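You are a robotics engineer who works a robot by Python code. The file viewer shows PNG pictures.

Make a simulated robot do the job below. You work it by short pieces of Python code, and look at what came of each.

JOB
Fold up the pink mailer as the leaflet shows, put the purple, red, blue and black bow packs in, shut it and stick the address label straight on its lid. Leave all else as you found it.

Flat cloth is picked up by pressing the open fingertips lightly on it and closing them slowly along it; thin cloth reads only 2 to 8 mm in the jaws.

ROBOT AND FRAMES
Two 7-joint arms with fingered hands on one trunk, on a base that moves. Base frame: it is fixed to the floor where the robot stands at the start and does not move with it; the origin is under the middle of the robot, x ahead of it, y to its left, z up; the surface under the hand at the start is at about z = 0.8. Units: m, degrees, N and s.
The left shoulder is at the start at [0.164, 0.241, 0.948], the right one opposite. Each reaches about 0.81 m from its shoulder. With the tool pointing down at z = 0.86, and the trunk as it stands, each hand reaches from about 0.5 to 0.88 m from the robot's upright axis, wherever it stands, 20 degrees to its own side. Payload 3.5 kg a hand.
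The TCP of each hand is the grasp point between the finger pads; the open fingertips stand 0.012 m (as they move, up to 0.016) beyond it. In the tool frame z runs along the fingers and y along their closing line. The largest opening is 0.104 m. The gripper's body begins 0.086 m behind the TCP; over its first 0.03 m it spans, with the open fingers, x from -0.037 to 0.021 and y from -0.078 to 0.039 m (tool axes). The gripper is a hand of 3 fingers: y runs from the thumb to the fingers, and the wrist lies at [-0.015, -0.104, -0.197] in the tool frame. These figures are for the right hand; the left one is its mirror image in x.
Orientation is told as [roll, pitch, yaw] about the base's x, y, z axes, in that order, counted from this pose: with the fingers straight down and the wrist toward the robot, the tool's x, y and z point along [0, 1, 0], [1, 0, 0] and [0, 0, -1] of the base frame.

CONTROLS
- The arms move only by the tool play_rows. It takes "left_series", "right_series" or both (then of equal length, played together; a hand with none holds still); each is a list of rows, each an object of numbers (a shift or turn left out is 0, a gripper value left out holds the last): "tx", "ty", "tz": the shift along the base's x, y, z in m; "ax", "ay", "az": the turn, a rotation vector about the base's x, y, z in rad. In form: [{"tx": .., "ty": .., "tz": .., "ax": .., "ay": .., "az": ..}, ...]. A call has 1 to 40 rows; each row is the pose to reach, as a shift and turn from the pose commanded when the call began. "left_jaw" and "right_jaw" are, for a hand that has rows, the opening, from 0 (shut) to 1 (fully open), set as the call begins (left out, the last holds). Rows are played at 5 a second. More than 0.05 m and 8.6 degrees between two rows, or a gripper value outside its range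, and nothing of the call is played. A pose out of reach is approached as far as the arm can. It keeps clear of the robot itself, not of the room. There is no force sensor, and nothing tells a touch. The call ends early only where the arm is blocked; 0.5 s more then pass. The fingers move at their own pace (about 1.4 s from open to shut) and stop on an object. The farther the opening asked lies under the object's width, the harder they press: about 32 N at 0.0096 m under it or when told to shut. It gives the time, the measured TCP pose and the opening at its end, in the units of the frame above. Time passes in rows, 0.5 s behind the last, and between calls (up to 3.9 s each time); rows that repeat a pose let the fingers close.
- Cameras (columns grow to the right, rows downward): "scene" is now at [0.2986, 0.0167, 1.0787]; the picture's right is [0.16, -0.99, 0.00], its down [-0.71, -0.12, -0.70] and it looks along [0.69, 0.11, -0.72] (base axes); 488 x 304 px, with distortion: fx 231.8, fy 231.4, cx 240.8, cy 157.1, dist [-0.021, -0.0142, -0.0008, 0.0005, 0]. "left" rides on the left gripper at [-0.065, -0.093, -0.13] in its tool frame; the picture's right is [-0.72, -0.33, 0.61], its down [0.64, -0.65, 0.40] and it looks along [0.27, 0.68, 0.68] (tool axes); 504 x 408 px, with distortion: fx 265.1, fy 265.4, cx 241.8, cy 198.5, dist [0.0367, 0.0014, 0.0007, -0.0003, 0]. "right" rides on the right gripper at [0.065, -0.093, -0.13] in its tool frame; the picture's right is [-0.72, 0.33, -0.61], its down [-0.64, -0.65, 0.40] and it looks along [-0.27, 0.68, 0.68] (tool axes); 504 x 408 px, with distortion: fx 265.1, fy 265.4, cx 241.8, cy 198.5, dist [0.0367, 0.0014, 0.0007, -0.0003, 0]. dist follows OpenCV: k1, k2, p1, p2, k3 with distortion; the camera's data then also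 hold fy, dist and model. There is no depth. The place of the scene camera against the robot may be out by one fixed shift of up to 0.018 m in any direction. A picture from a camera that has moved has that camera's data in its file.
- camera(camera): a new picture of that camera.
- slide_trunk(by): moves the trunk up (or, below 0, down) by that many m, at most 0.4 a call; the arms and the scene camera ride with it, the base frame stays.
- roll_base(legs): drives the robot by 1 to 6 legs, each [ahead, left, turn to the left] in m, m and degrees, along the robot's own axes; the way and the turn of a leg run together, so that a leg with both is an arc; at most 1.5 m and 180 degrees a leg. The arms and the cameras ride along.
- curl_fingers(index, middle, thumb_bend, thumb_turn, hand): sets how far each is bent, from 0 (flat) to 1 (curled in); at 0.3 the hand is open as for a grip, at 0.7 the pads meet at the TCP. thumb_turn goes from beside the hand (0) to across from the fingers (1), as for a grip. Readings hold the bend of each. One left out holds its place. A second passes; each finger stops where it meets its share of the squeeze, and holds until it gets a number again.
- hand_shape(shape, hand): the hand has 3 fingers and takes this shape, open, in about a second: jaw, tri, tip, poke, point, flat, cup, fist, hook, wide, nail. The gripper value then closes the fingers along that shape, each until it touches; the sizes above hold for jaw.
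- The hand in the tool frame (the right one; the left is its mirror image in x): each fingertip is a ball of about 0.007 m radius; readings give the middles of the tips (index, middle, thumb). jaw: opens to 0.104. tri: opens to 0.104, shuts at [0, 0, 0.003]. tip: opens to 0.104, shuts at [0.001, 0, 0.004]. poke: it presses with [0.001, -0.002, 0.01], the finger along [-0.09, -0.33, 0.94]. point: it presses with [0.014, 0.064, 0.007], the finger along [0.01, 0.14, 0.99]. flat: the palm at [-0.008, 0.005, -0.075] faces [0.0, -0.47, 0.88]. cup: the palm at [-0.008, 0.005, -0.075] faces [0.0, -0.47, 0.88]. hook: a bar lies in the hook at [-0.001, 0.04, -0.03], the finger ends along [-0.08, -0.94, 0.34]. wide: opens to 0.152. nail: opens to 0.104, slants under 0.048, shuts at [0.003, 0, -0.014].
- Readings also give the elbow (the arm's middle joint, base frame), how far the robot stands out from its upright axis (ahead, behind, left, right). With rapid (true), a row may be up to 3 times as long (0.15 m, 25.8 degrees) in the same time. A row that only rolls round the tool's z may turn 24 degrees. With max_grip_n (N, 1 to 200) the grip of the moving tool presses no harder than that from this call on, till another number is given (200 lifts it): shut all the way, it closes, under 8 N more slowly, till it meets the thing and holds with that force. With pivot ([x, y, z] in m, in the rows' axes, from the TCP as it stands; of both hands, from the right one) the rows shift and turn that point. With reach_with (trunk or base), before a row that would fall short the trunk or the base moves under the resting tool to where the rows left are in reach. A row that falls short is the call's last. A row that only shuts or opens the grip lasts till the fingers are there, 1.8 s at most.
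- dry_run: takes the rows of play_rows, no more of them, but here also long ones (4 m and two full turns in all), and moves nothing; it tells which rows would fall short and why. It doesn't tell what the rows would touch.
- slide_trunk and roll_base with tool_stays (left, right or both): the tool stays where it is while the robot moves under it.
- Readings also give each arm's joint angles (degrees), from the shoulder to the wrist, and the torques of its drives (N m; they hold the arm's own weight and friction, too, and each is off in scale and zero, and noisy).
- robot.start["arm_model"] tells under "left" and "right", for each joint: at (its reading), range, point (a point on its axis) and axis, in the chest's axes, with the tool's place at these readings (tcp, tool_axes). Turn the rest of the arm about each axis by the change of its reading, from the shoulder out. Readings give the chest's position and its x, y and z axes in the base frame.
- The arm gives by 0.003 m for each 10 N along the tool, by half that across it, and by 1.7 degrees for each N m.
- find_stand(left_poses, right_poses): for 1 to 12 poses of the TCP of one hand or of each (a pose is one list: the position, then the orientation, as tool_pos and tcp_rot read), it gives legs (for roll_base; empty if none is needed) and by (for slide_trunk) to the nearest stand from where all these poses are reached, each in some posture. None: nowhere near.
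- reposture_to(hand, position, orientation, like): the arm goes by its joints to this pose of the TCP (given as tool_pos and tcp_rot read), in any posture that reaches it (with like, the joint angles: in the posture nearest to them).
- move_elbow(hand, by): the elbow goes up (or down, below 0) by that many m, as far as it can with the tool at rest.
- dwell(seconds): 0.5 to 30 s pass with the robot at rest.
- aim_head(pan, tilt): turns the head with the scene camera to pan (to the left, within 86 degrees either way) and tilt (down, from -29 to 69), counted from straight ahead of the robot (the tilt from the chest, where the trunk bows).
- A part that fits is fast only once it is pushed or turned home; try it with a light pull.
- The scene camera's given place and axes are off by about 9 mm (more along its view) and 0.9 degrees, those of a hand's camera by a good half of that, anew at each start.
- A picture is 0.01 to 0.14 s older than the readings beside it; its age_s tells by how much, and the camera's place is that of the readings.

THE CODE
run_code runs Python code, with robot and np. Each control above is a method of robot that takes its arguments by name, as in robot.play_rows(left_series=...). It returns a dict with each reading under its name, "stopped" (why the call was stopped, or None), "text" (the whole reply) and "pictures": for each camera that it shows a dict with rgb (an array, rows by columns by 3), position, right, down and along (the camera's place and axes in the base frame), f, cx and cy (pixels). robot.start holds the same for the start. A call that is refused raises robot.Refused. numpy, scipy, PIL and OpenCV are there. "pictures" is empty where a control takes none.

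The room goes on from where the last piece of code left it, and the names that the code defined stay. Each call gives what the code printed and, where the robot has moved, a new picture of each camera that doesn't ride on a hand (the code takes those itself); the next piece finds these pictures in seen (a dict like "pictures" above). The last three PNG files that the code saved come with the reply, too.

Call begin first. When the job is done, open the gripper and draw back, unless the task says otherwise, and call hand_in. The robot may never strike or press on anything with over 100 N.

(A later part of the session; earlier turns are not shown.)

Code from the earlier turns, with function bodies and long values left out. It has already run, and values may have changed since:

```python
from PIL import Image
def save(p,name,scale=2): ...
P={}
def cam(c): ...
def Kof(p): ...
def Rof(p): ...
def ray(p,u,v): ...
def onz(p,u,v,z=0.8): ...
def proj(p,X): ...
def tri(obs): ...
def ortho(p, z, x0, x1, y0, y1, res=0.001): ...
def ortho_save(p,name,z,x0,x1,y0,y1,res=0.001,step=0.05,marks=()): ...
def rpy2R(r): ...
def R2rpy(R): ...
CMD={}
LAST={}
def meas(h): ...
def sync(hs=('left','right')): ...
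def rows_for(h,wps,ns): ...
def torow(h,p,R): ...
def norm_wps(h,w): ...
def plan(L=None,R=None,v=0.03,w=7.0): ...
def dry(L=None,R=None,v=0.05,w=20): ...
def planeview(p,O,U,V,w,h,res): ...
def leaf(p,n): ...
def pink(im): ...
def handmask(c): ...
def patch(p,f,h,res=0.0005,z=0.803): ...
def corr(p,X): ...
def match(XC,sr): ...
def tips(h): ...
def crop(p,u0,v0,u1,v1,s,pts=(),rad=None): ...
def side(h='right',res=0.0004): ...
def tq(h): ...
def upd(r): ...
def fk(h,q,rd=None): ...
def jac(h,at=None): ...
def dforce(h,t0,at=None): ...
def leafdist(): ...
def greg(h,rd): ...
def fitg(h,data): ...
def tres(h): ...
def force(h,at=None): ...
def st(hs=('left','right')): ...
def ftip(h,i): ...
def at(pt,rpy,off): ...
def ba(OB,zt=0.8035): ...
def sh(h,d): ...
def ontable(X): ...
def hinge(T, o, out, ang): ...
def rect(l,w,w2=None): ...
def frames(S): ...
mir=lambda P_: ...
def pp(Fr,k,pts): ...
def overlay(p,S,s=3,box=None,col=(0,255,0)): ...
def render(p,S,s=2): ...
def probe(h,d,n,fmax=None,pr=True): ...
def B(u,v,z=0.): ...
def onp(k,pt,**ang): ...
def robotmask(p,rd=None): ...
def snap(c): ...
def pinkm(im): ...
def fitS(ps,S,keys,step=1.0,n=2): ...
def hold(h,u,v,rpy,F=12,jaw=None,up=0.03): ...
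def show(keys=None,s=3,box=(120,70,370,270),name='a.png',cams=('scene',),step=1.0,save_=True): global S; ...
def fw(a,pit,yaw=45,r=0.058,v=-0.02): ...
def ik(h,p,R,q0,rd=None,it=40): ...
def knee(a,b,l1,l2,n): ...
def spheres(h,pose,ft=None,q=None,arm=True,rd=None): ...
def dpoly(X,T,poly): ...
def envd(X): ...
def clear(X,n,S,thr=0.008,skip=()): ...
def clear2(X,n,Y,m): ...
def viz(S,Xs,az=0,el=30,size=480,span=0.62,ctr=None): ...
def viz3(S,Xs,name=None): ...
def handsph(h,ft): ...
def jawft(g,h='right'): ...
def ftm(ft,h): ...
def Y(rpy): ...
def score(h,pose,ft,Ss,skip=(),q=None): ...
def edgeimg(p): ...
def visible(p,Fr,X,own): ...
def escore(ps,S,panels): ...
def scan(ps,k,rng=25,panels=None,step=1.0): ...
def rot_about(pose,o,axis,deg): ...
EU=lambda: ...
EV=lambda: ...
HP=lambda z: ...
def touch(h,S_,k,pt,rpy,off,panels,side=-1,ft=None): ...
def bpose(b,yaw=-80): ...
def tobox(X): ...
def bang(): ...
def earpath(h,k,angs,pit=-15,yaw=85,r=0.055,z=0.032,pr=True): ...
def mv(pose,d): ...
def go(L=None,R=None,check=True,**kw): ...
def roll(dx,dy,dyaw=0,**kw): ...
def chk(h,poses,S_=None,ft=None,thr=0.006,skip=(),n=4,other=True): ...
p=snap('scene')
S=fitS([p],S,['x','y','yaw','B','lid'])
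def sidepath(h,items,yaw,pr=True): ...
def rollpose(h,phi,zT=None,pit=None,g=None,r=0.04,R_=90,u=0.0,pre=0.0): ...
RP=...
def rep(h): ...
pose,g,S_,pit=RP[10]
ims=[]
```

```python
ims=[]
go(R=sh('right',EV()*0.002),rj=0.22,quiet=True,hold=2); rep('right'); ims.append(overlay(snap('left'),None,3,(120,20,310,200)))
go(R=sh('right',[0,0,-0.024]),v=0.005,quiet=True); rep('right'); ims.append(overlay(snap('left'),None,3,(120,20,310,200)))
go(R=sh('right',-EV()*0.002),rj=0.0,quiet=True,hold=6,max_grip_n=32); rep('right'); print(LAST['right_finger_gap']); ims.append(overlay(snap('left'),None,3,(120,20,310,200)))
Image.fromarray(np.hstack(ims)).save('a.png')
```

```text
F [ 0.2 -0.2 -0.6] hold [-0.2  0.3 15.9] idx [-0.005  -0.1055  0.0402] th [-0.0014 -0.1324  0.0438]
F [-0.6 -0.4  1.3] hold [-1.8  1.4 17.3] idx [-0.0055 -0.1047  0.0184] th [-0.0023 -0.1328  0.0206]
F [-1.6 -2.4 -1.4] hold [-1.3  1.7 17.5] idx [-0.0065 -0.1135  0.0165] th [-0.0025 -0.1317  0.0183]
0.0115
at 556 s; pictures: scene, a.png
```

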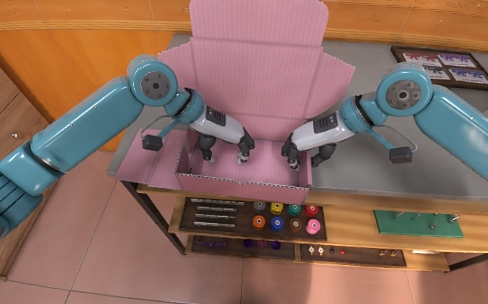

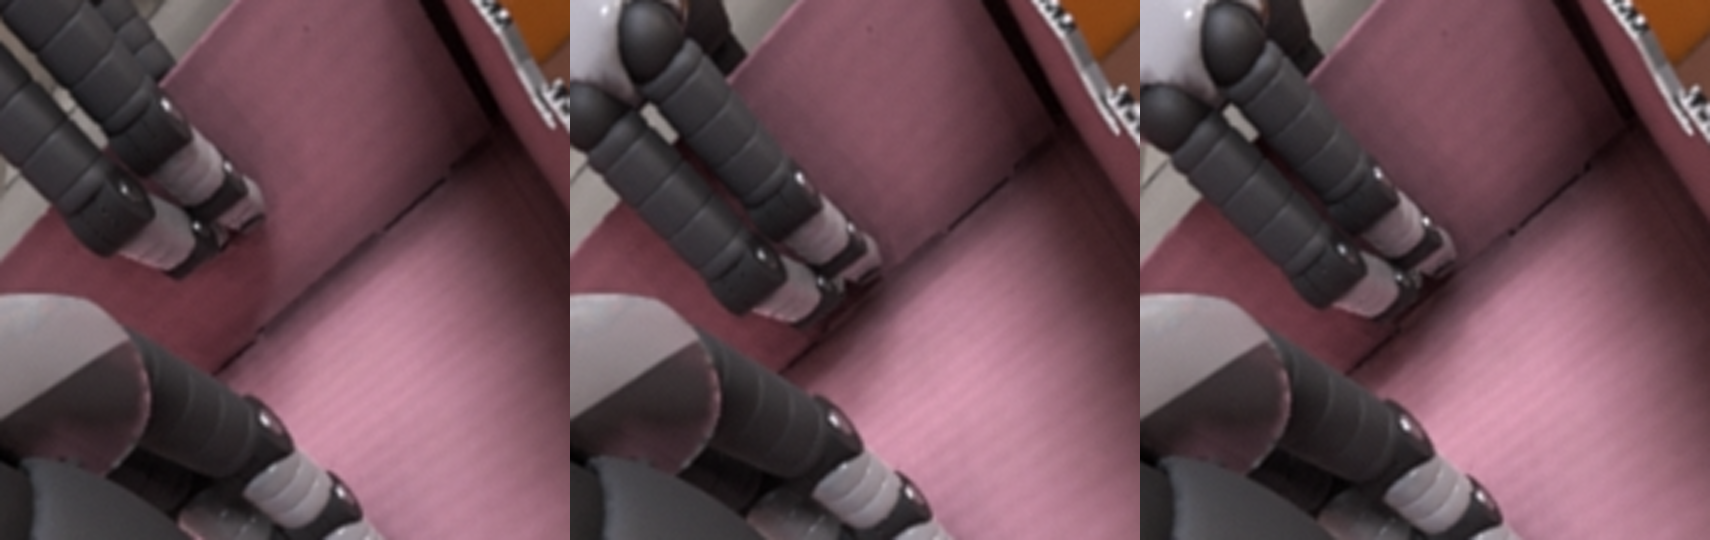

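```python
go(R=(None,None),rj=0.4,quiet=True,hold=2)
go(R=sh('right',[0,0,0.085]),v=0.015,quiet=True)
go(R=([0.34,0.06,0.96],[0,-5,70]),quiet=True)
upd(robot.dwell(seconds=3))
pl=snap('left'); Image.fromarray(np.hstack([overlay(pl,None,3,(100,0,330,220)),overlay(pl,S,3,(100,0,330,220))])).save('a.png')
show(['x','y','yaw','B','lid'],box=(160,40,400,250),s=3,name='b.png'); Image.fromarray(overlay(snap('right'),None,2)).save('c.png')
```

```text
{'x': 0.3962, 'y': 0.292, 'yaw': -6.9, 'F': 84.0, 'FL': 86.0, 'FR': 87.0, 'B': 90.6, 'lid': -8.0, 'DL': 0.0, 'BL': 85.0, 'BR': 87.0, 'R': 90.0, 'R1': 90.0, 'R2': 90.0}
at 565 s; pictures: scene, a.png, b.png, c.png
```

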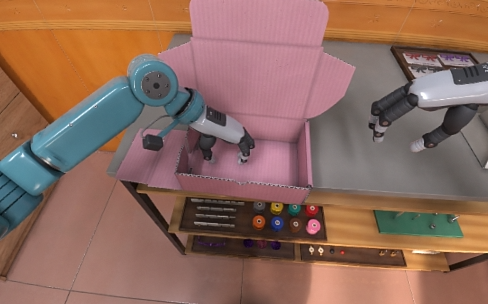

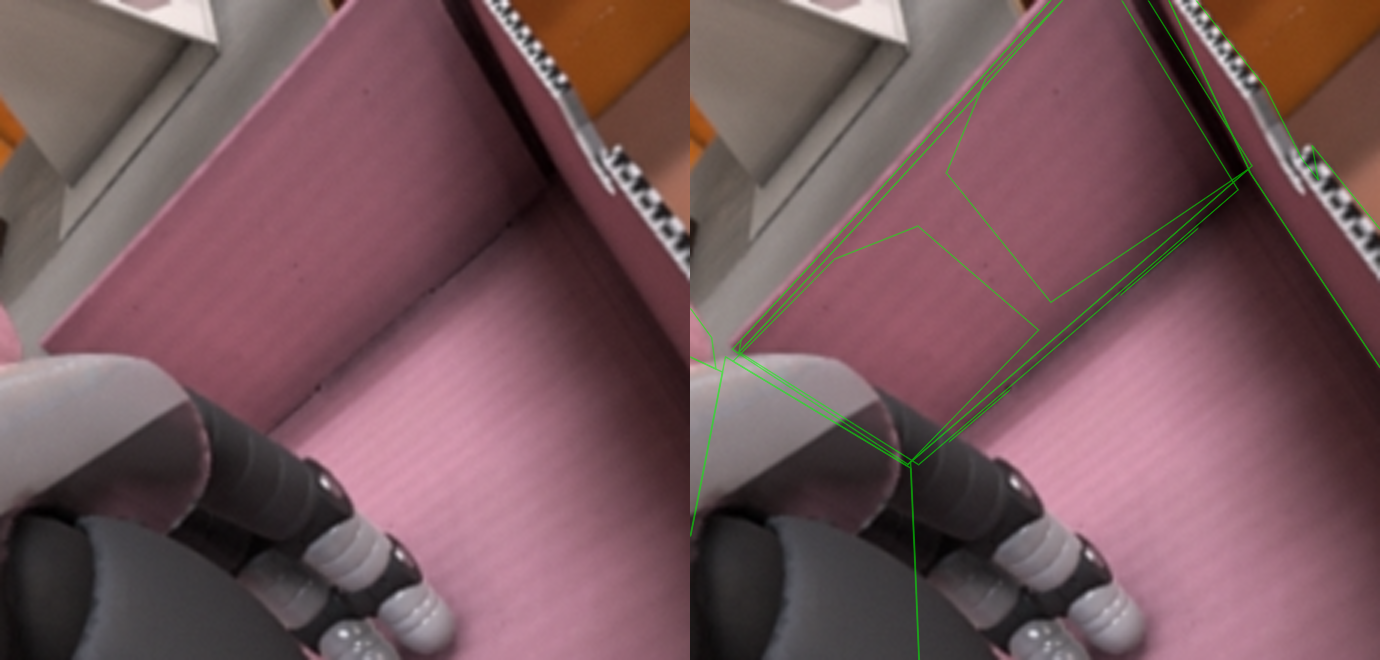

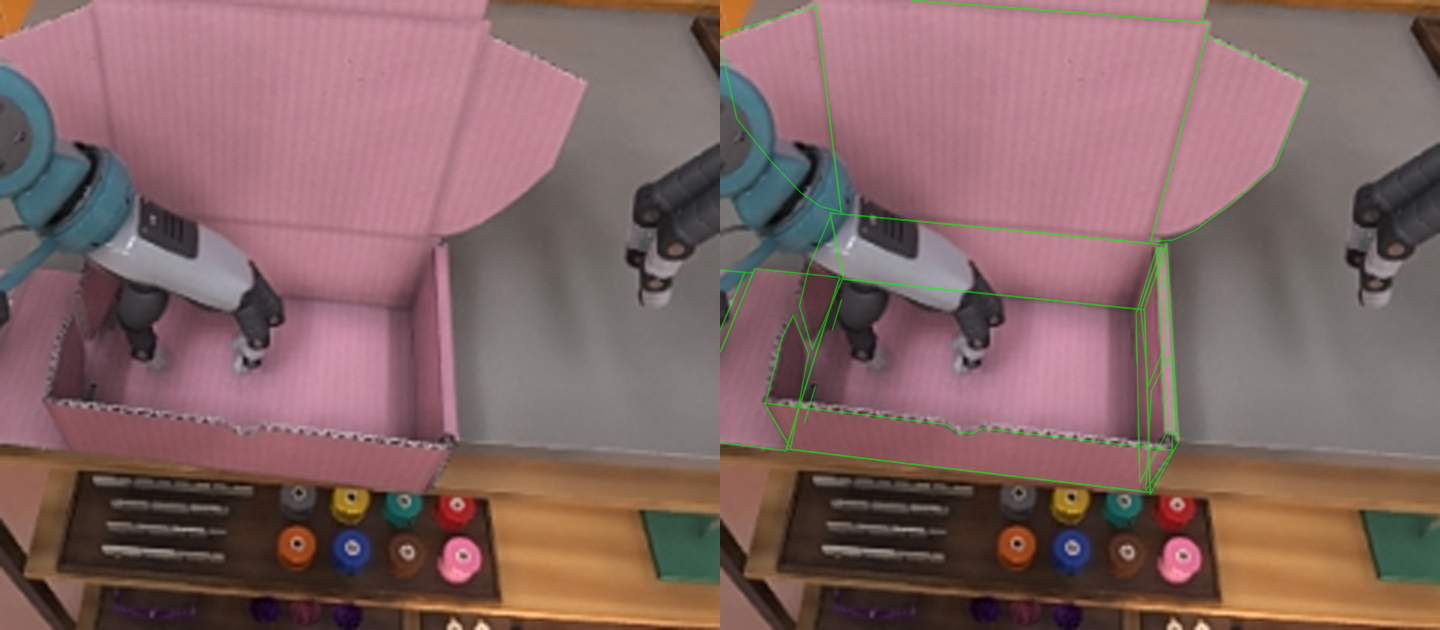

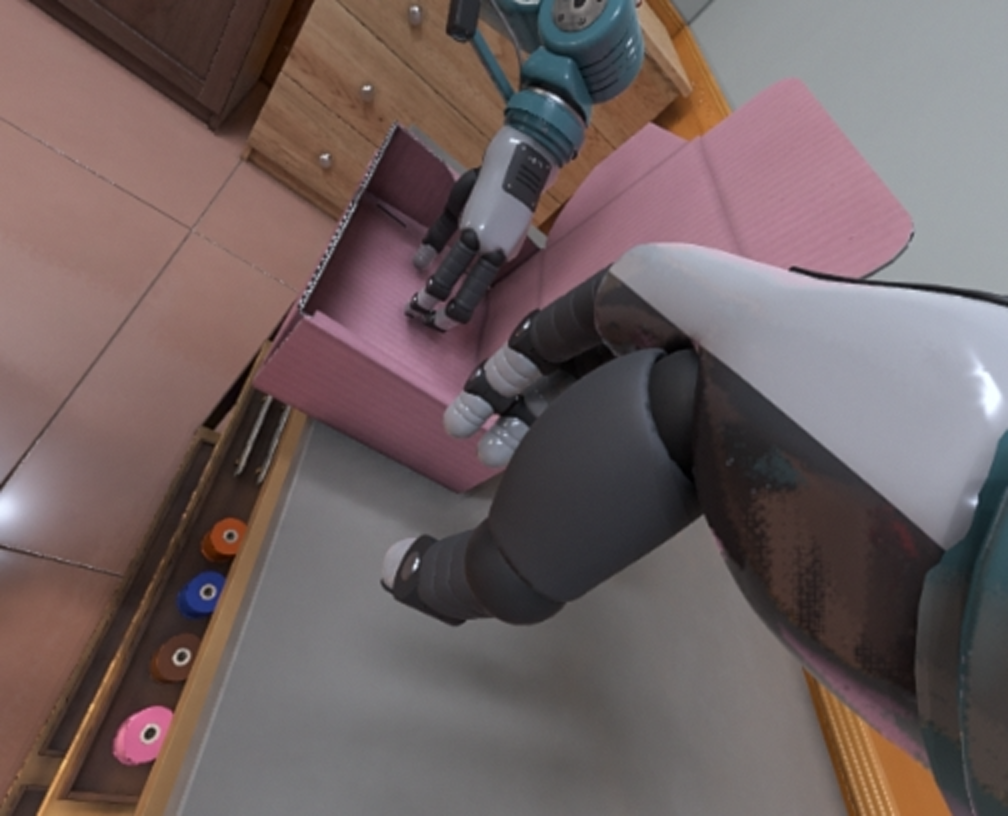

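```python
S.update(F=88,FR=90,BR=90)
go(L=sh('left',[0,0,0.115]),v=0.02,quiet=True)
go(L=(B(-0.03,0.25,0.15),Y([0,-10,-70])),quiet=True)
path=[(B(-0.01,-0.07,0.13),Y([0,0,80])),(B(0,-0.04,0.11),Y([0,0,80])),(B(0,-0.04,0.019),Y([0,0,80]))]
assert not chk('right',path,ft=jawft(0.45))
go(R=path,rj=0.45,quiet=True,max_grip_n=200); probe('right',[0,0,-0.002],9,15,pr=False)
upd(robot.hand_shape(shape='flat',hand='left'))
show(['x','y','yaw'],box=(90,40,330,250),s=3)
ortho_save(snap('scene'),'b.png',0.8005,0.25,0.6,0.3,0.7,res=0.0005)
PS=sidepath('left',[(-10,-0.070,-45,40),(10,-0.070,-45,40),(25,-0.064,-38,45),(45,-0.04,-28,55),(65,-0.02,-20,65),(80,-0.01,-15,70),(89,-0.01,-15,70)],40)
pre=[mv(PS[0],[-0.06,0.05,0.07]),mv(PS[0],[-0.05,0.04,0]),PS[0]]
chk('left',pre); print(dry(L=pre+PS[1:]))
```

```text
right clear {} arms (188, 'idx', 'idx')
r [0.3914 0.2523 0.805 ] [ 0.5  1.3 10. ] F [-0.4 -1.8 16.1] idx [0.3947 0.2837 0.8109] th [0.3827 0.2231 0.8121]
{'x': 0.3966, 'y': 0.2933, 'yaw': -6.7, 'F': 88.0, 'FL': 86.0, 'FR': 90.0, 'B': 90.6, 'lid': -8.0, 'DL': 0.0, 'BL': 85.0, 'BR': 90.0, 'R': 90.0, 'R1': 90.0, 'R2': 90.0}
L -10 ('midtip', 'L', 11) {'midtip/L': 0, 'midtip/L1': 3} 0.0001 [ -15.   46.  -13.  103.  157.  -31. -130.]
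L 10 ('midtip', 'L', 9) {'midtip/L': 0, 'midtip/L1': 4} 0.0 [ -18.   49.  -11.  107.  157.  -29. -128.]
L 25 ('midtip', 'L', 9) {'midtip/L': 0, 'idxtip/L': 4, 'midtip/L1': 3, 'midtip/L2': 5} 0.0002 [ -16.   60.  -12.  113.  152.  -23. -115.]
L 45 ('midtip', 'L', 9) {'midtip/L': 0, 'idxtip/L': 0, 'midtip/L1': 5, 'idxtip/L1': 0, 'idx/L1': 4, 'idxtip/L2': 0, 'idx/L2': 2} 0.0002 [  6.  73. -25. 114. 133. -28. -85.]
L 65 ('midtip', 'L', 9) {'midtip/L': 0, 'idxtip/L': 3} 0.0001 [ 26.  66. -29. 109. 113. -49. -64.]
L 80 ('midtip', 'L', 9) {'midtip/L': 0, 'idxtip/L': 5} 0.0002 [ 36.  60. -31. 107. 104. -61. -57.]
L 89 ('midtip', 'L', 9) {'midtip/FL': -1, 'idxtip/FL': 6, 'midtip/L': 0, 'idxtip/L': 5} 0.0002 [ 36.  60. -31. 108. 103. -60. -55.]
left clear {} arms (171, 'midtip', 'idx')
every row is in reach
at 578 s; pictures: scene, a.png, b.png
```

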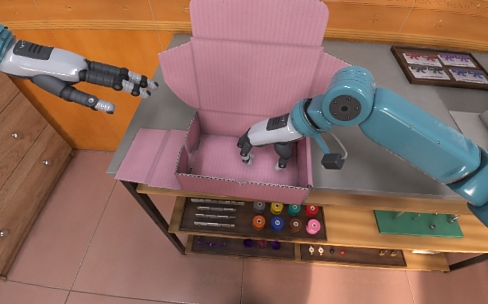

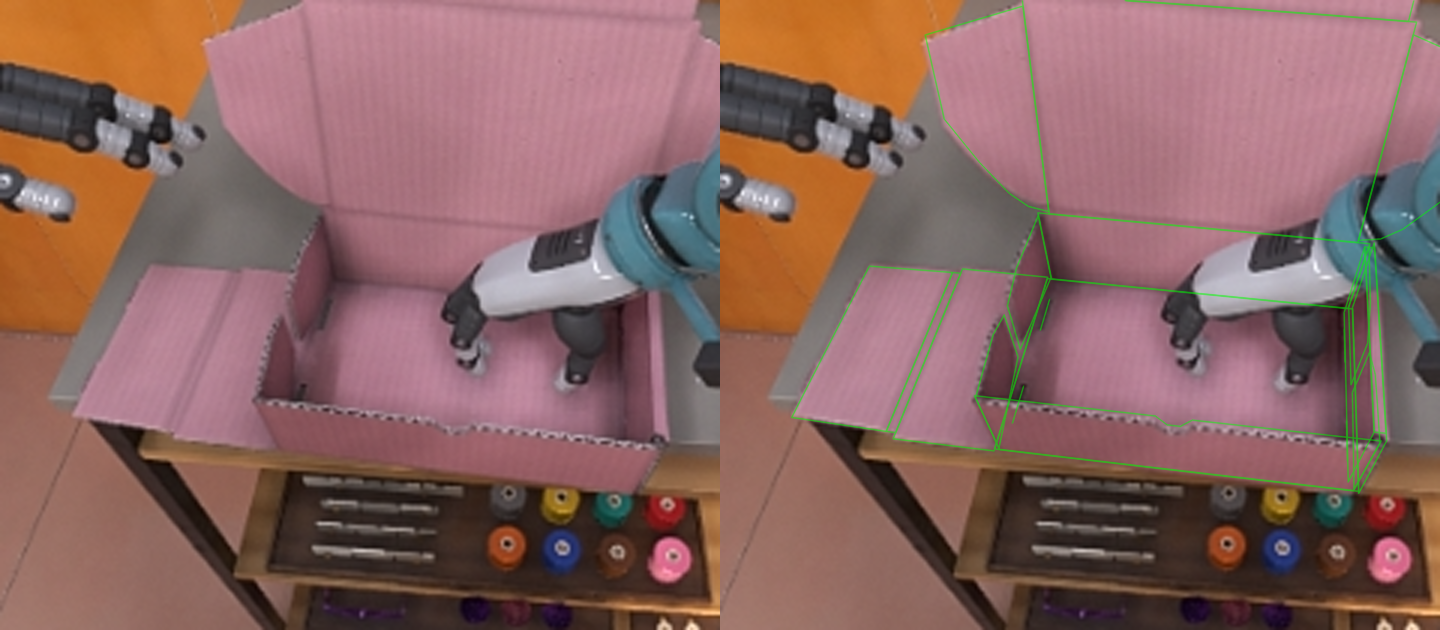

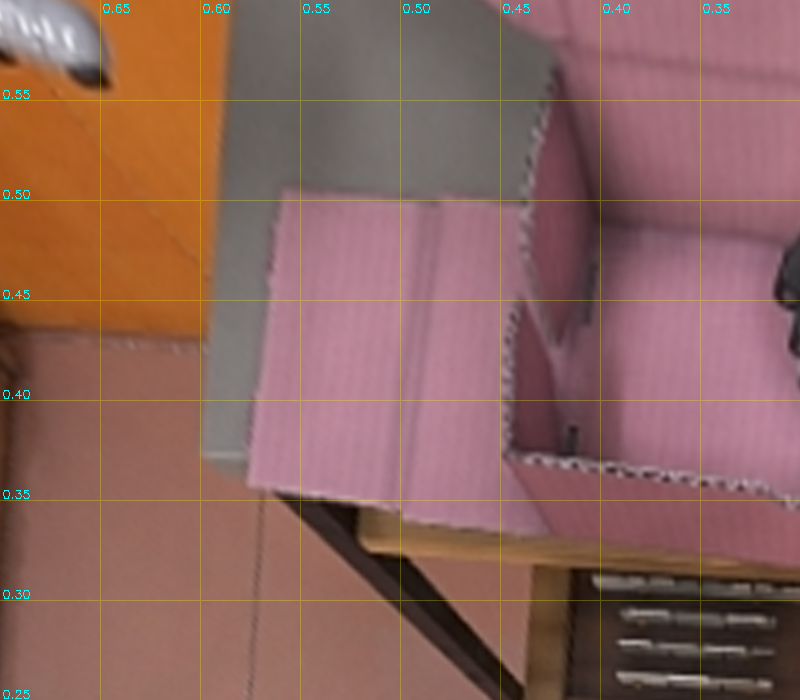

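```python
go(L=pre,v=0.02); print(tobox(tips('left')))
for pose in PS[1:]:
    go(L=pose,v=0.008,w=3,quiet=True); print(np.round(force('left'),1),np.round(force('right'),1),np.round(tobox(tips('left')[1]),4))
S.update(L=89); show(None,box=(90,40,330,250),s=3)
```

```text
left [0.2974, 0.5188, 0.6953] [0.1, -44.9, -46.7] err [-0.3  1.6  1. ] F [ 1.5 -0.2  0. ] gap 0.0 q [ -17   22    9  103  115  -49 -101] 
[[-0.094   0.1707 -0.0222]
 [-0.0712  0.1814 -0.0176]
 [-0.145   0.1771 -0.0336]]
[ 0.7 -0.1 -1.6] [-0.7 -2.2 16. ] [-0.0726  0.1816  0.0002]
[-1.4  1.7 -1.5] [-1.  -2.  15.6] [-0.0644  0.1811  0.0166]
[-0.9  2.9 -0.4] [ 0.2 -1.1 15.4] [-0.0415  0.1717  0.0363]
[-0.2  2.4 -1.1] [-1.3 -1.6 15.4] [-0.0212  0.1572  0.0482]
[-0.1  2.2 -0.5] [-0.5 -1.2 15.1] [-0.012   0.1453  0.0566]
[-0.2  1.6  0. ] [-1.  -1.  14.7] [-0.0114  0.1367  0.0564]
{'x': 0.3966, 'y': 0.2933, 'yaw': -6.7, 'F': 88.0, 'FL': 86.0, 'FR': 90.0, 'B': 90.6, 'lid': -8.0, 'DL': 0.0, 'BL': 85.0, 'BR': 90.0, 'R': 90.0, 'R1': 90.0, 'R2': 90.0, 'L': 89}
at 591 s; pictures: scene, a.png
```

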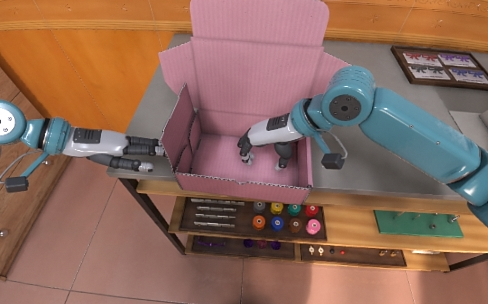

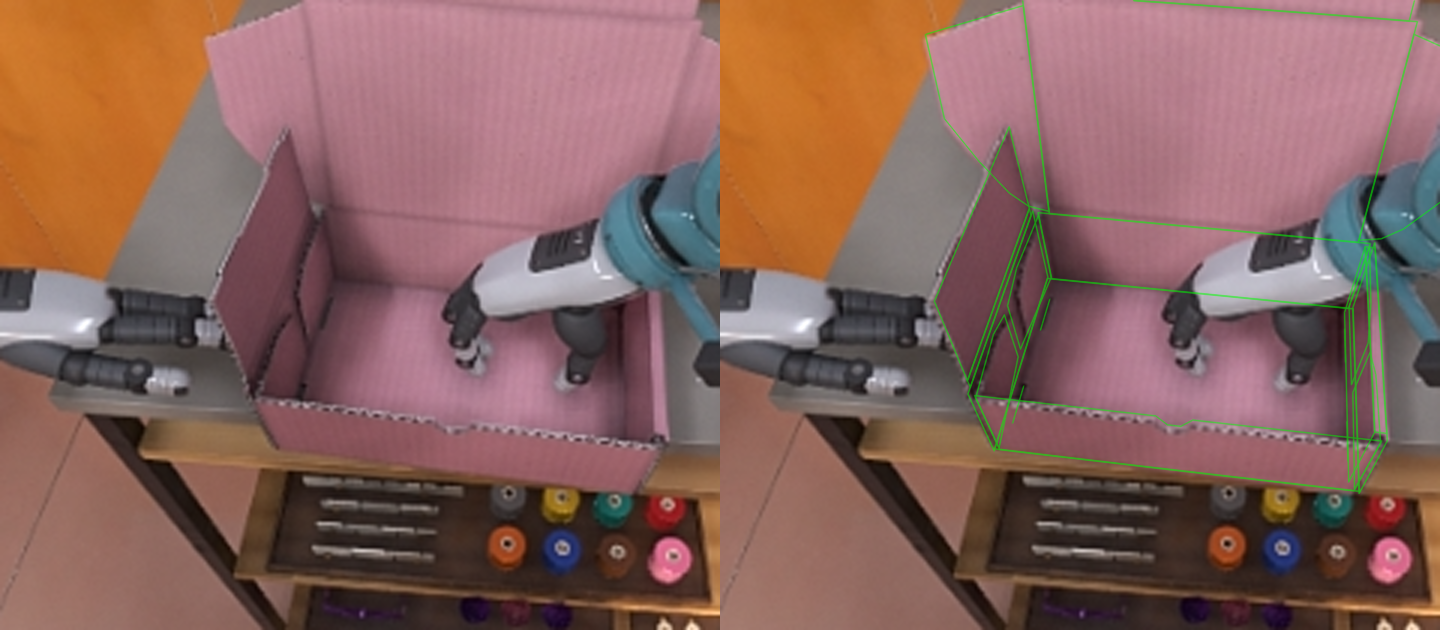

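```python
go(L=[PS[5],PS[4],PS[3],mv(PS[3],EV()*0.07+[-0.02,0,0.0]),mv(PS[3],EV()*0.1+[-0.02,0,0.08])],v=0.012,quiet=True)
S.update(L=55,L1=0,L2=0)
upd(robot.hand_shape(shape='jaw',hand='left'))
show(['x','y','yaw','L'],save_=False)
h='left'
RP=[rollpose(h,0,pit=-35,g=0.5,R_=48,r=0.035),rollpose(h,12,pit=-35,g=0.5,R_=70,r=0.035),rollpose(h,28,pit=-35,g=0.5,r=0.037),rollpose(h,50,pit=-35,g=0.5),rollpose(h,70,pit=-35,g=0.5),
    rollpose(h,90,zT=0.052),rollpose(h,110,zT=0.052),rollpose(h,130,zT=0.047),rollpose(h,150,zT=0.04),rollpose(h,165,zT=0.036),rollpose(h,180,zT=0.033)]
XR,nR,_,_=spheres('right',meas('right'));q=None
print([clear2(*spheres(h,pose,jawft(g,h))[:2],XR,nR)[0] for pose,g,S_,pit in RP])
pre=[mv(RP[0][0],EV()*0.05+[0,0,0.02]),mv(RP[0][0],EV()*0.022)]
o=chk('left',pre,ft=jawft(0.5,h)); assert min(o.values(),default=9)>-3
print(dry(L=pre+[x[0] for x in RP]))
go(L=pre,lj=0.5,v=0.02)
ims=[]
for pose,g,S_,pit in RP[1:6]:
    go(L=pose,lj=float(g),v=0.007,w=3,quiet=True); rep('left'); ims.append(overlay(snap('scene'),S_,3,(130,60,270,210)))
Image.fromarray(np.hstack(ims[1:])).save('a.png'); save(snap('right'),'c.png',2)
```

```text
{'x': 0.3971, 'y': 0.2927, 'yaw': -6.6, 'F': 88.0, 'FL': 86.0, 'FR': 90.0, 'B': 90.6, 'lid': -8.0, 'DL': 0.0, 'BL': 85.0, 'BR': 90.0, 'R': 90.0, 'R1': 90.0, 'R2': 90.0, 'L': 52.5, 'L1': 0.0, 'L2': 0.0}
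[186, 151, 103, 86, 73, 63, 58, 52, 52, 56, 64]
left clear {} arms (208, 'idxtip', 'idx')
every row is in reach
left [0.4236, 0.5508, 0.8669] [0.1, -35.1, -96.5] err [-0.8  0.6  1.3] F [ 0.1 -0.4 -1. ] gap 0.0514 q [ 53  41 -24  66 119 -98 -84] 
F [ 0.5  0.3 -0.7] hold [-1.2 -0.6 15.6] idx [-0.0096  0.1661  0.109 ] th [-0.003   0.22    0.0721]
F [ 0.6  2.4 -0.3] hold [-0.5 -1.2 15.8] idx [-0.011   0.116   0.1163] th [-0.0036  0.168   0.0799]
F [0.3 3.6 1.5] hold [-0.4 -1.5 14.8] idx [-0.0089  0.0966  0.115 ] th [-0.0029  0.1513  0.0759]
F [0.1 1.2 2.7] hold [-0.1 -1.5 14.7] idx [-0.0085  0.086   0.1014] th [-0.0032  0.1424  0.0623]
F [0.9 0.9 2.6] hold [-0.7 -1.6 15.8] idx [-0.0097  0.0799  0.0886] th [-0.0036  0.1349  0.0556]
at 608 s; pictures: scene, a.png, c.png
```

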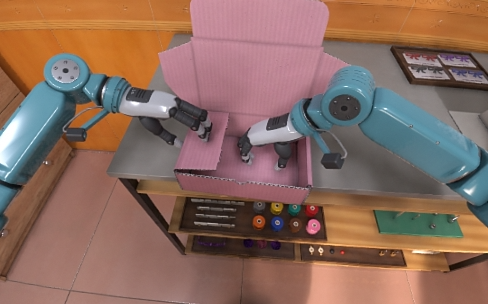

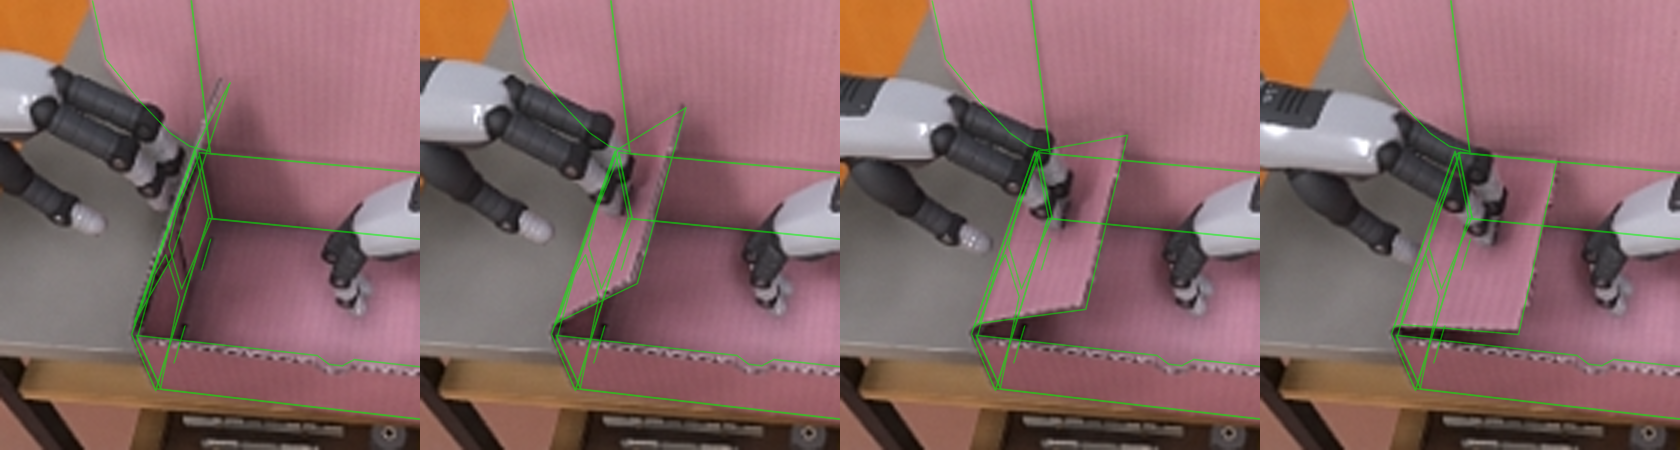

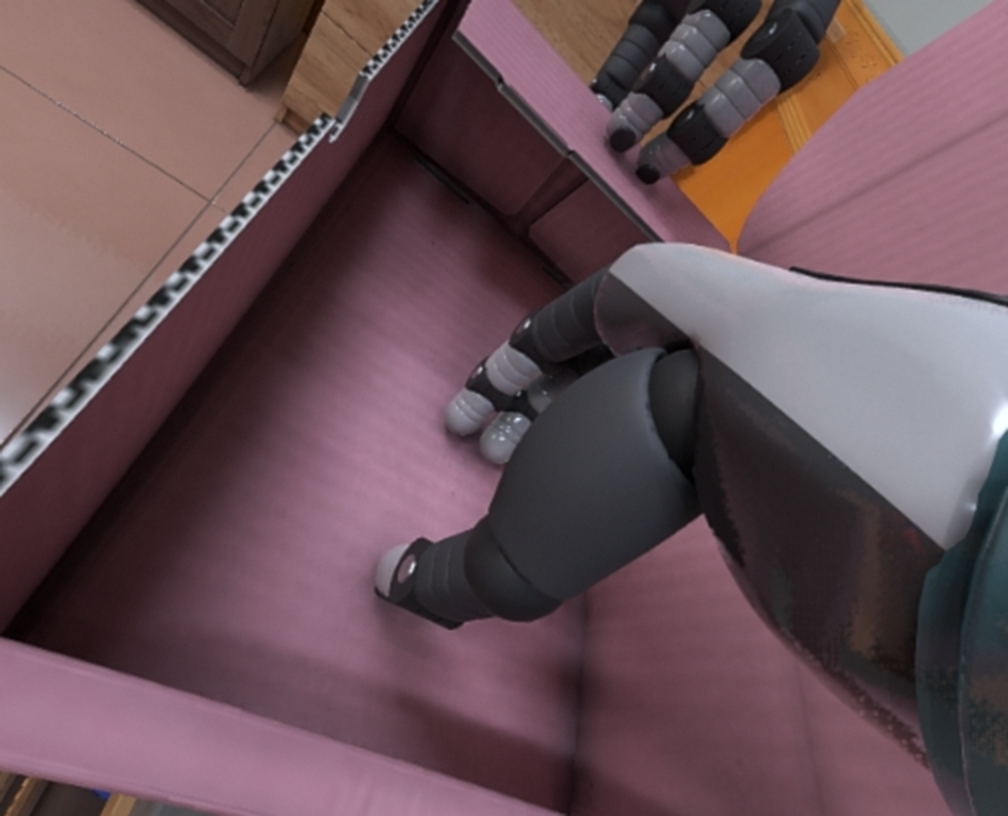

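```python
ims=[]
for phi,zT,r in[(108,0.052,0.044),(126,0.044,0.048),(144,0.034,0.052),(158,0.026,0.054)]:
    pose,g,S_,pit=rollpose('left',phi,zT=zT,r=r)
    go(L=pose,lj=float(g),v=0.005,w=3,quiet=True); rep('left'); ims.append(overlay(snap('right'),None,2,(160,0,370,200)))
    if force('left')[2]>10: break
Image.fromarray(np.hstack(ims)).save('a.png'); print(LAST['left_finger_gap'])
```

```text
F [-0.3  0.7  2.7] hold [-0.4 -0.9 15.1] idx [-0.0086  0.0753  0.0712] th [-0.0023  0.1361  0.0538]
F [-0.1 -0.4  3.4] hold [-0.2 -1.8 15.1] idx [-0.0093  0.0759  0.0544] th [-0.0042  0.1362  0.0461]
F [-0.6  0.   3.6] hold [ 0.1  0.1 14.4] idx [-0.0087  0.0853  0.039 ] th [-0.0038  0.131   0.0387]
F [0.1 2.9 9.1] hold [-0.6 -1.9 16.4] idx [-0.01    0.0952  0.0309] th [-0.0041  0.1291  0.0323]
0.0262
at 613 s; pictures: scene, a.png
```

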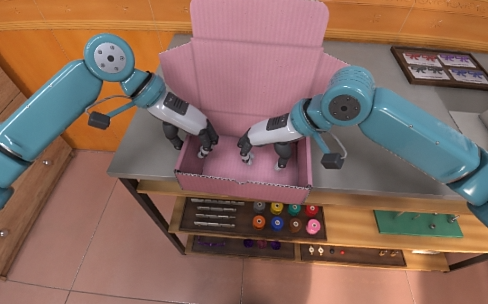

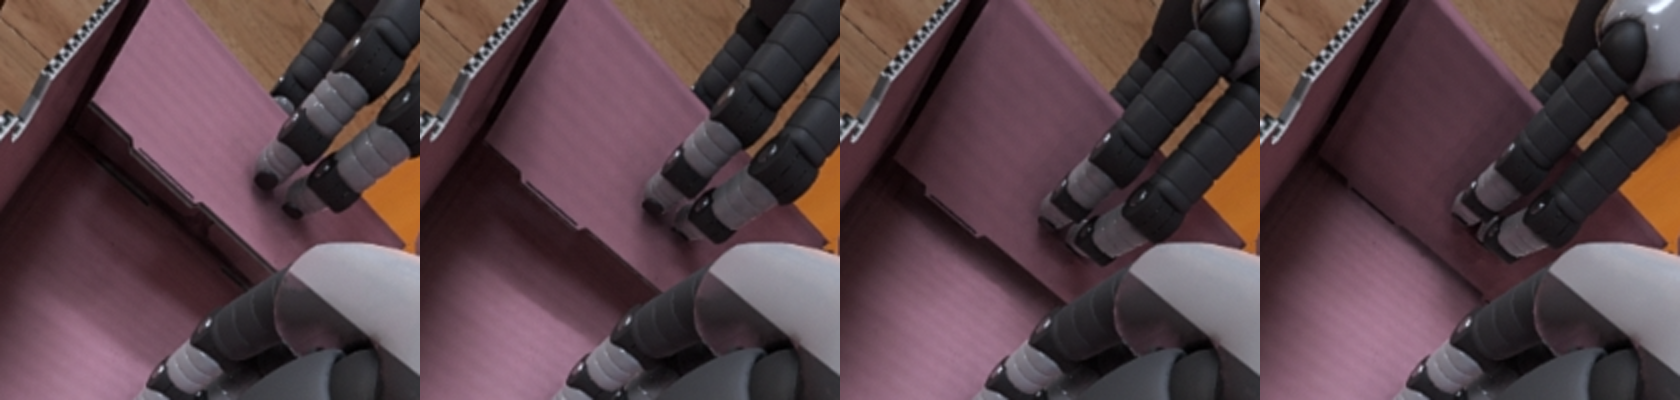

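```python
ims=[]
def cmdbox(h,u,v,z,rpy): return (B(u,v,z),Y(rpy))
print(tobox(CMD['left'][0]),R2rpy(CMD['left'][1]))
z0=tobox(CMD['left'][0])[2]
go(L=cmdbox('left',-0.003,0.117,z0+0.005,[0,0,-90]),lj=0.0,max_grip_n=32,v=0.002,quiet=True,hold=3); rep('left'); print(LAST['left_finger_gap']); ims.append(overlay(snap('right'),None,3,(170,20,350,200)))
go(L=cmdbox('left',-0.003,0.121,z0+0.007,[0,0,-90]),v=0.002,quiet=True,hold=3); rep('left'); print(LAST['left_finger_gap']); ims.append(overlay(snap('right'),None,3,(170,20,350,200)))
Image.fromarray(np.hstack(ims)).save('a.png')
```

```text
[-0.0025  0.1111  0.0298] [  0.      0.395 -96.6  ]
F [ 1.2  1.9 -5.6] hold [-1.3  0.8 14.9] idx [-0.0098  0.107   0.0305] th [-0.0036  0.1297  0.032 ]
0.0168
F [ 0.6 -2.6 -6.7] hold [-1.7 -0.8 17.7] idx [-0.011   0.1115  0.0328] th [-0.0047  0.1301  0.0346]
0.0097
at 616 s; pictures: scene, a.png
```

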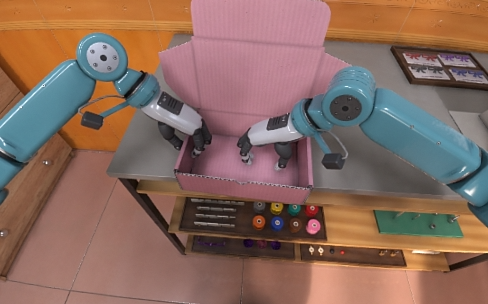

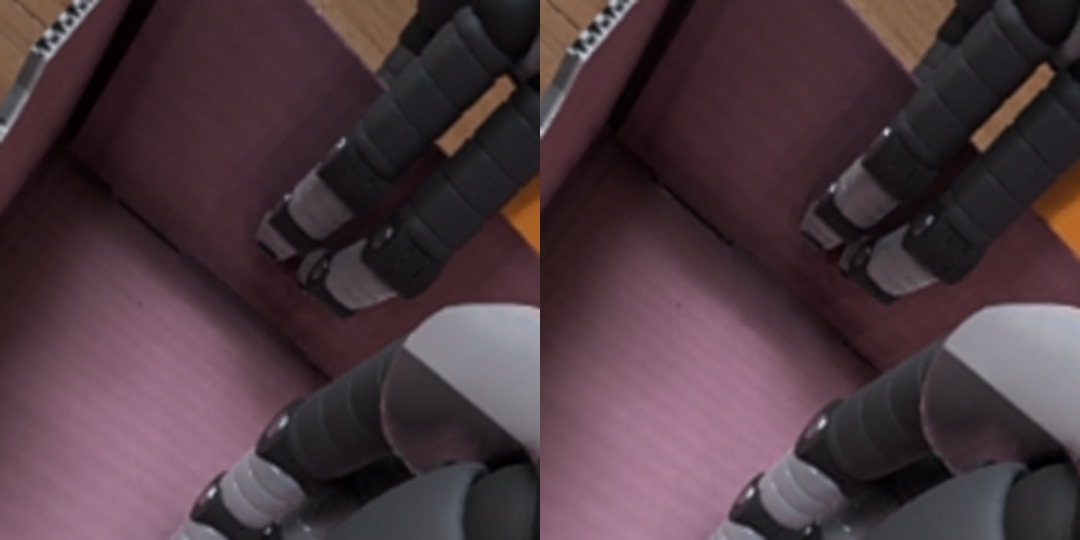

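```python
go(L=sh('left',[0,0,-0.004]),v=0.002,quiet=True,hold=2); rep('left')
go(L=(None,None),lj=0.4,quiet=True,hold=2)
go(L=sh('left',[0,0,0.075]),v=0.015,quiet=True,max_grip_n=200)
S.update(L=90,L1=90,L2=90,FL=90,BL=90)
a=overlay(snap('right'),None,3,(150,0,380,220))
go(R=sh('right',[0,0,0.11]),v=0.02,quiet=True)
go(L=(B(-0.04,0.16,0.16),Y([0,8,-70])),R=(B(-0.04,-0.16,0.16),Y([0,8,70])),quiet=True)
upd(robot.aim_head(pan=0,tilt=45))
show(['x','y','yaw','B','lid'],box=(130,0,370,260),s=3,name='b.png')
Image.fromarray(a).save('a.png')
Image.fromarray(np.hstack([overlay(snap('left'),None,1),overlay(snap('right'),None,1)])).resize((1512,612),Image.LANCZOS).save('c.png')
```

```text
F [-0.1 -2.8 -2.9] hold [-1.2 -0.7 15.5] idx [-0.0106  0.1111  0.0307] th [-0.0044  0.1296  0.0325]
{'x': 0.3967, 'y': 0.292, 'yaw': -6.7, 'F': 88.0, 'FL': 90.0, 'FR': 90.0, 'B': 91.4, 'lid': -8.5, 'DL': 0.0, 'BL': 90.0, 'BR': 90.0, 'R': 90.0, 'R1': 90.0, 'R2': 90.0, 'L': 90.0, 'L1': 90.0, 'L2': 90.0}
at 625 s; pictures: scene, b.png, a.png, c.png
```

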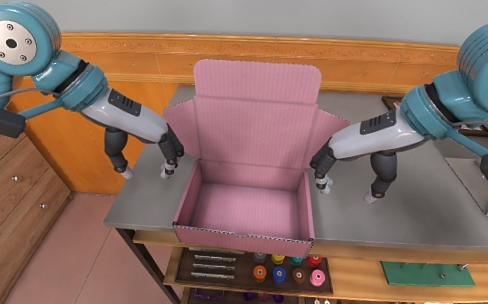

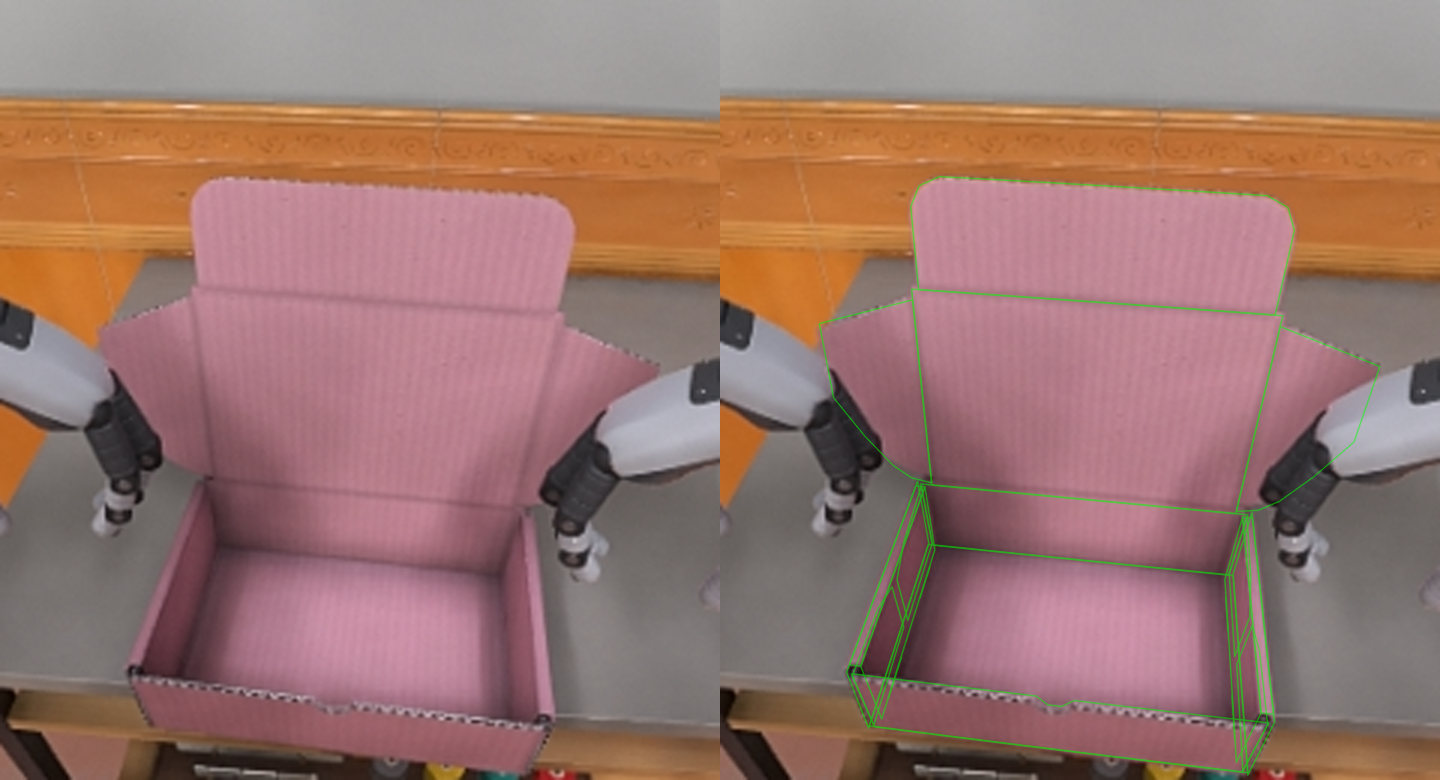

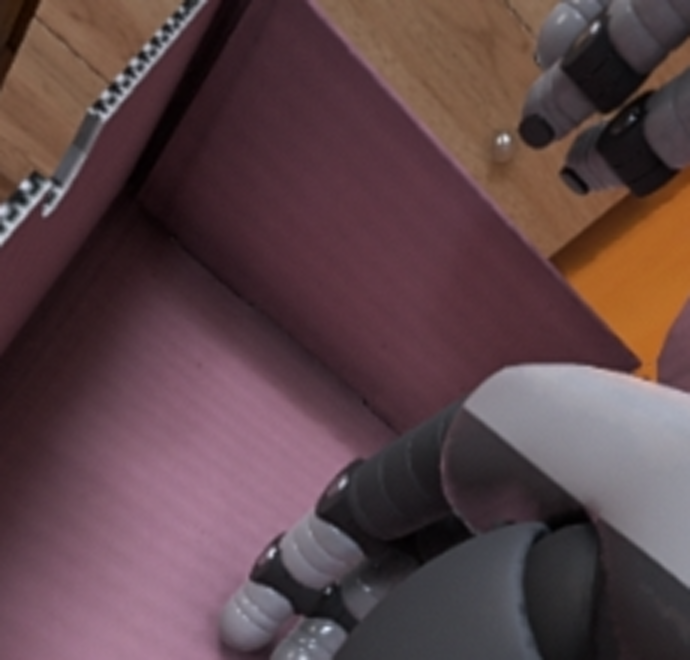

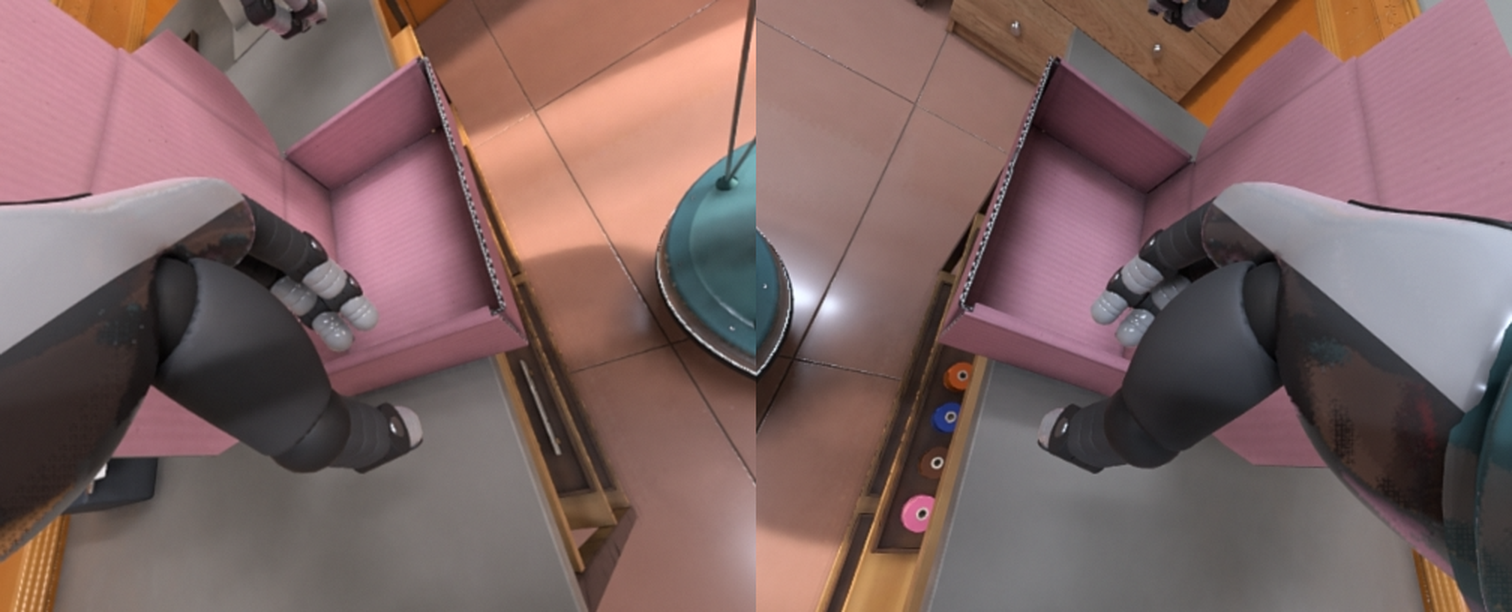

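```python
S.update(B=89,lid=-6,F=87)
go(L=(B(-0.06,0.3,0.18),Y([0,0,-60])),quiet=True)
gpose=lambda z:(B(-0.005,-0.121,z),Y([0,0,90]))
print(chk('right',[gpose(0.11),gpose(0.048)],ft=jawft(0.4)))
go(R=[gpose(0.11),gpose(0.048)],rj=0.4,v=0.02,quiet=True)
go(R=(None,None),rj=0.0,max_grip_n=12); 
S.update(x=0.46,y=0.2,yaw=0)
go(R=mv(gpose(0.048),[0,0,0.001]),v=0.012,w=2)
go(R=(None,None),rj=0.4,quiet=True,hold=1)
go(R=sh('right',[0,0,0.07]),quiet=True,max_grip_n=200)
go(R=([0.36,-0.05,1.02],[0,-5,45]),quiet=True)
show(['x','y','yaw','B','lid'],box=(150,0,390,260),s=3)
```

```text
right clear {} arms (323, 'idx', 'idx')
{}
right [0.3782, 0.1738, 0.8512] [-0.1, 0.1, 83.2] err [0.6 1.4 1.2] F [-0.3 -0.6 -0. ] gap 0.0081 q [ 63  44 -51 111  84 -75 -29] leaf 0.27
right [0.4546, 0.081, 0.8513] [-0.1, -0.3, 89.8] err [-0.4  2.   0.3] F [ 0.4 -0.6 -0.3] gap 0.0052 q [ 68  43 -47  83  95 -85 -59] leaf 0.23
{'x': 0.4454, 'y': 0.1989, 'yaw': 5.8, 'F': 87.0, 'FL': 90.0, 'FR': 90.0, 'B': 91.3, 'lid': -8.6, 'DL': 0.0, 'BL': 90.0, 'BR': 90.0, 'R': 90.0, 'R1': 90.0, 'R2': 90.0, 'L': 90.0, 'L1': 90.0, 'L2': 90.0}
at 639 s; pictures: scene, a.png
```

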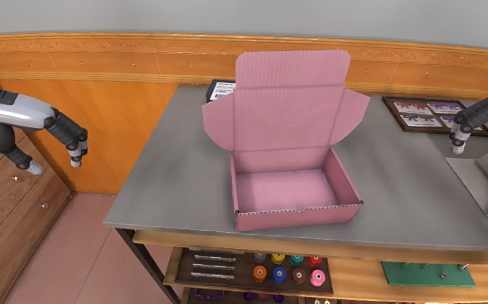

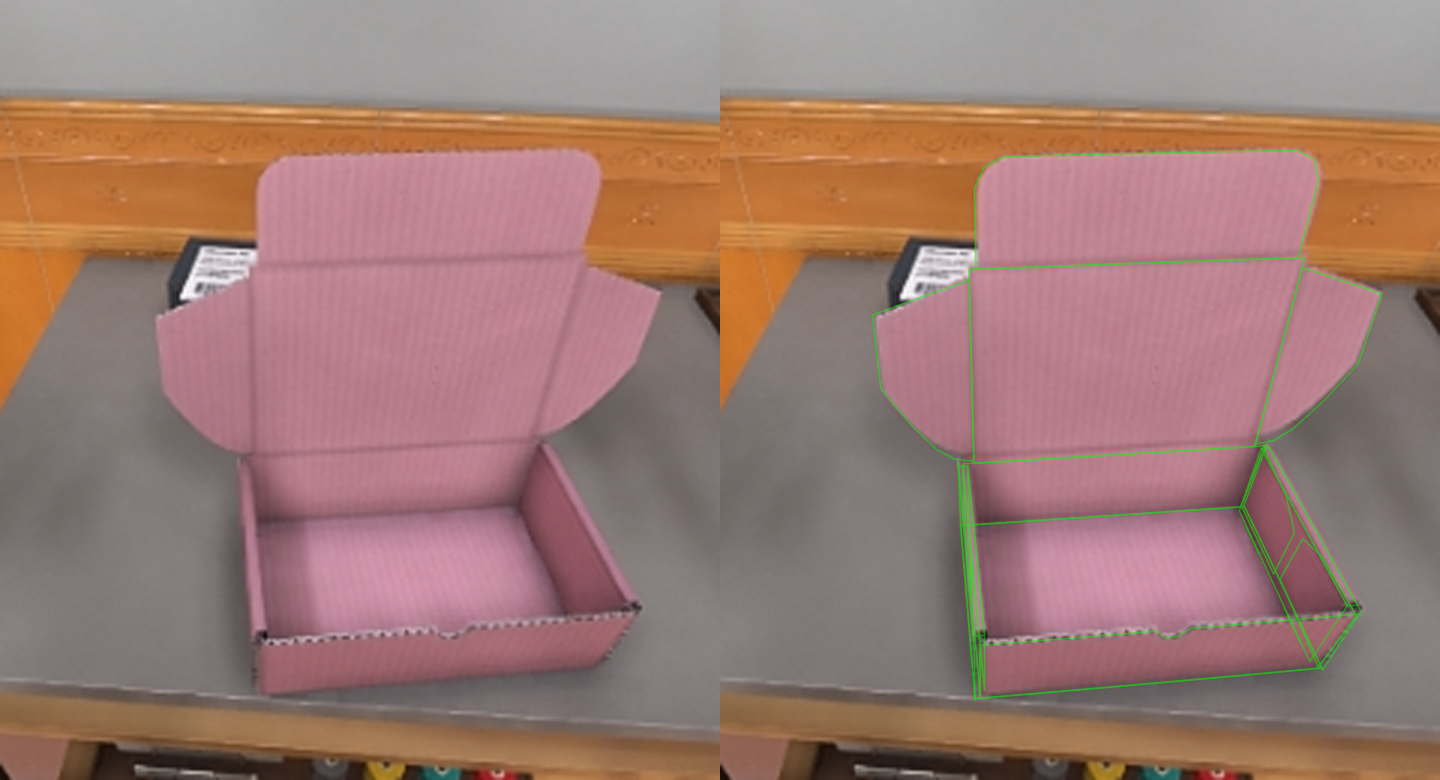

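```python
r=upd(robot.slide_trunk(by=0.15)); sync(); print(r['chest position'],r['robot x, y, heading'])
go(L=([0.27,0.58,1.2],[0,-25,-20]),R=([0.27,0.0,1.2],[0,-25,20]),v=0.04)
roll(0.08,-0.36)
upd(robot.aim_head(pan=-22,tilt=38)); p=snap('scene'); P['tray1']=p
ortho_save(p,'a.png',0.808,0.62,0.96,-0.6,-0.15,res=0.0004)
upd(robot.aim_head(pan=-85,tilt=30)); save(snap('scene'),'b.png',2); upd(robot.aim_head(pan=-10,tilt=42)); st()
```

```text
[-0.0555, 0.2999, 1.2612] [-0.0857, 0.2986, 0.2]
Traceback (most recent call last):
  File "code83", line 3, in <module>
    go(L=([0.27,0.58,1.2],[0,-25,-20]),R=([0.27,0.0,1.2],[0,-25,20]),v=0.04)
    ~~^^^^^^^^^^^^^^^^^^^^^^^^^^^^^^^^^^^^^^^^^^^^^^^^^^^^^^^^^^^^^^^^^^^^^^
  File "code62", line 9, in go
    if 'fall short' in t: raise RuntimeError(t[:400])
                          ^^^^^^^^^^^^^^^^^^^^^^^^^^^
RuntimeError: left hand would fall short: row 7, 8 (row 7: joint 4 at its end (1 is at the shoulder); short by 0.006 m and 2.0 degrees; the last pose is in reach with the trunk moved by -0.1 m; with reach_with the robot looks for a place from which the rows are in reach)
right hand would fall short: row 8 (row 8: joint 4 at its end (1 is at the shoulder); short by 0.016 m and 4.0 degrees; the last pose is in re
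at 642 s; pictures: scene
```

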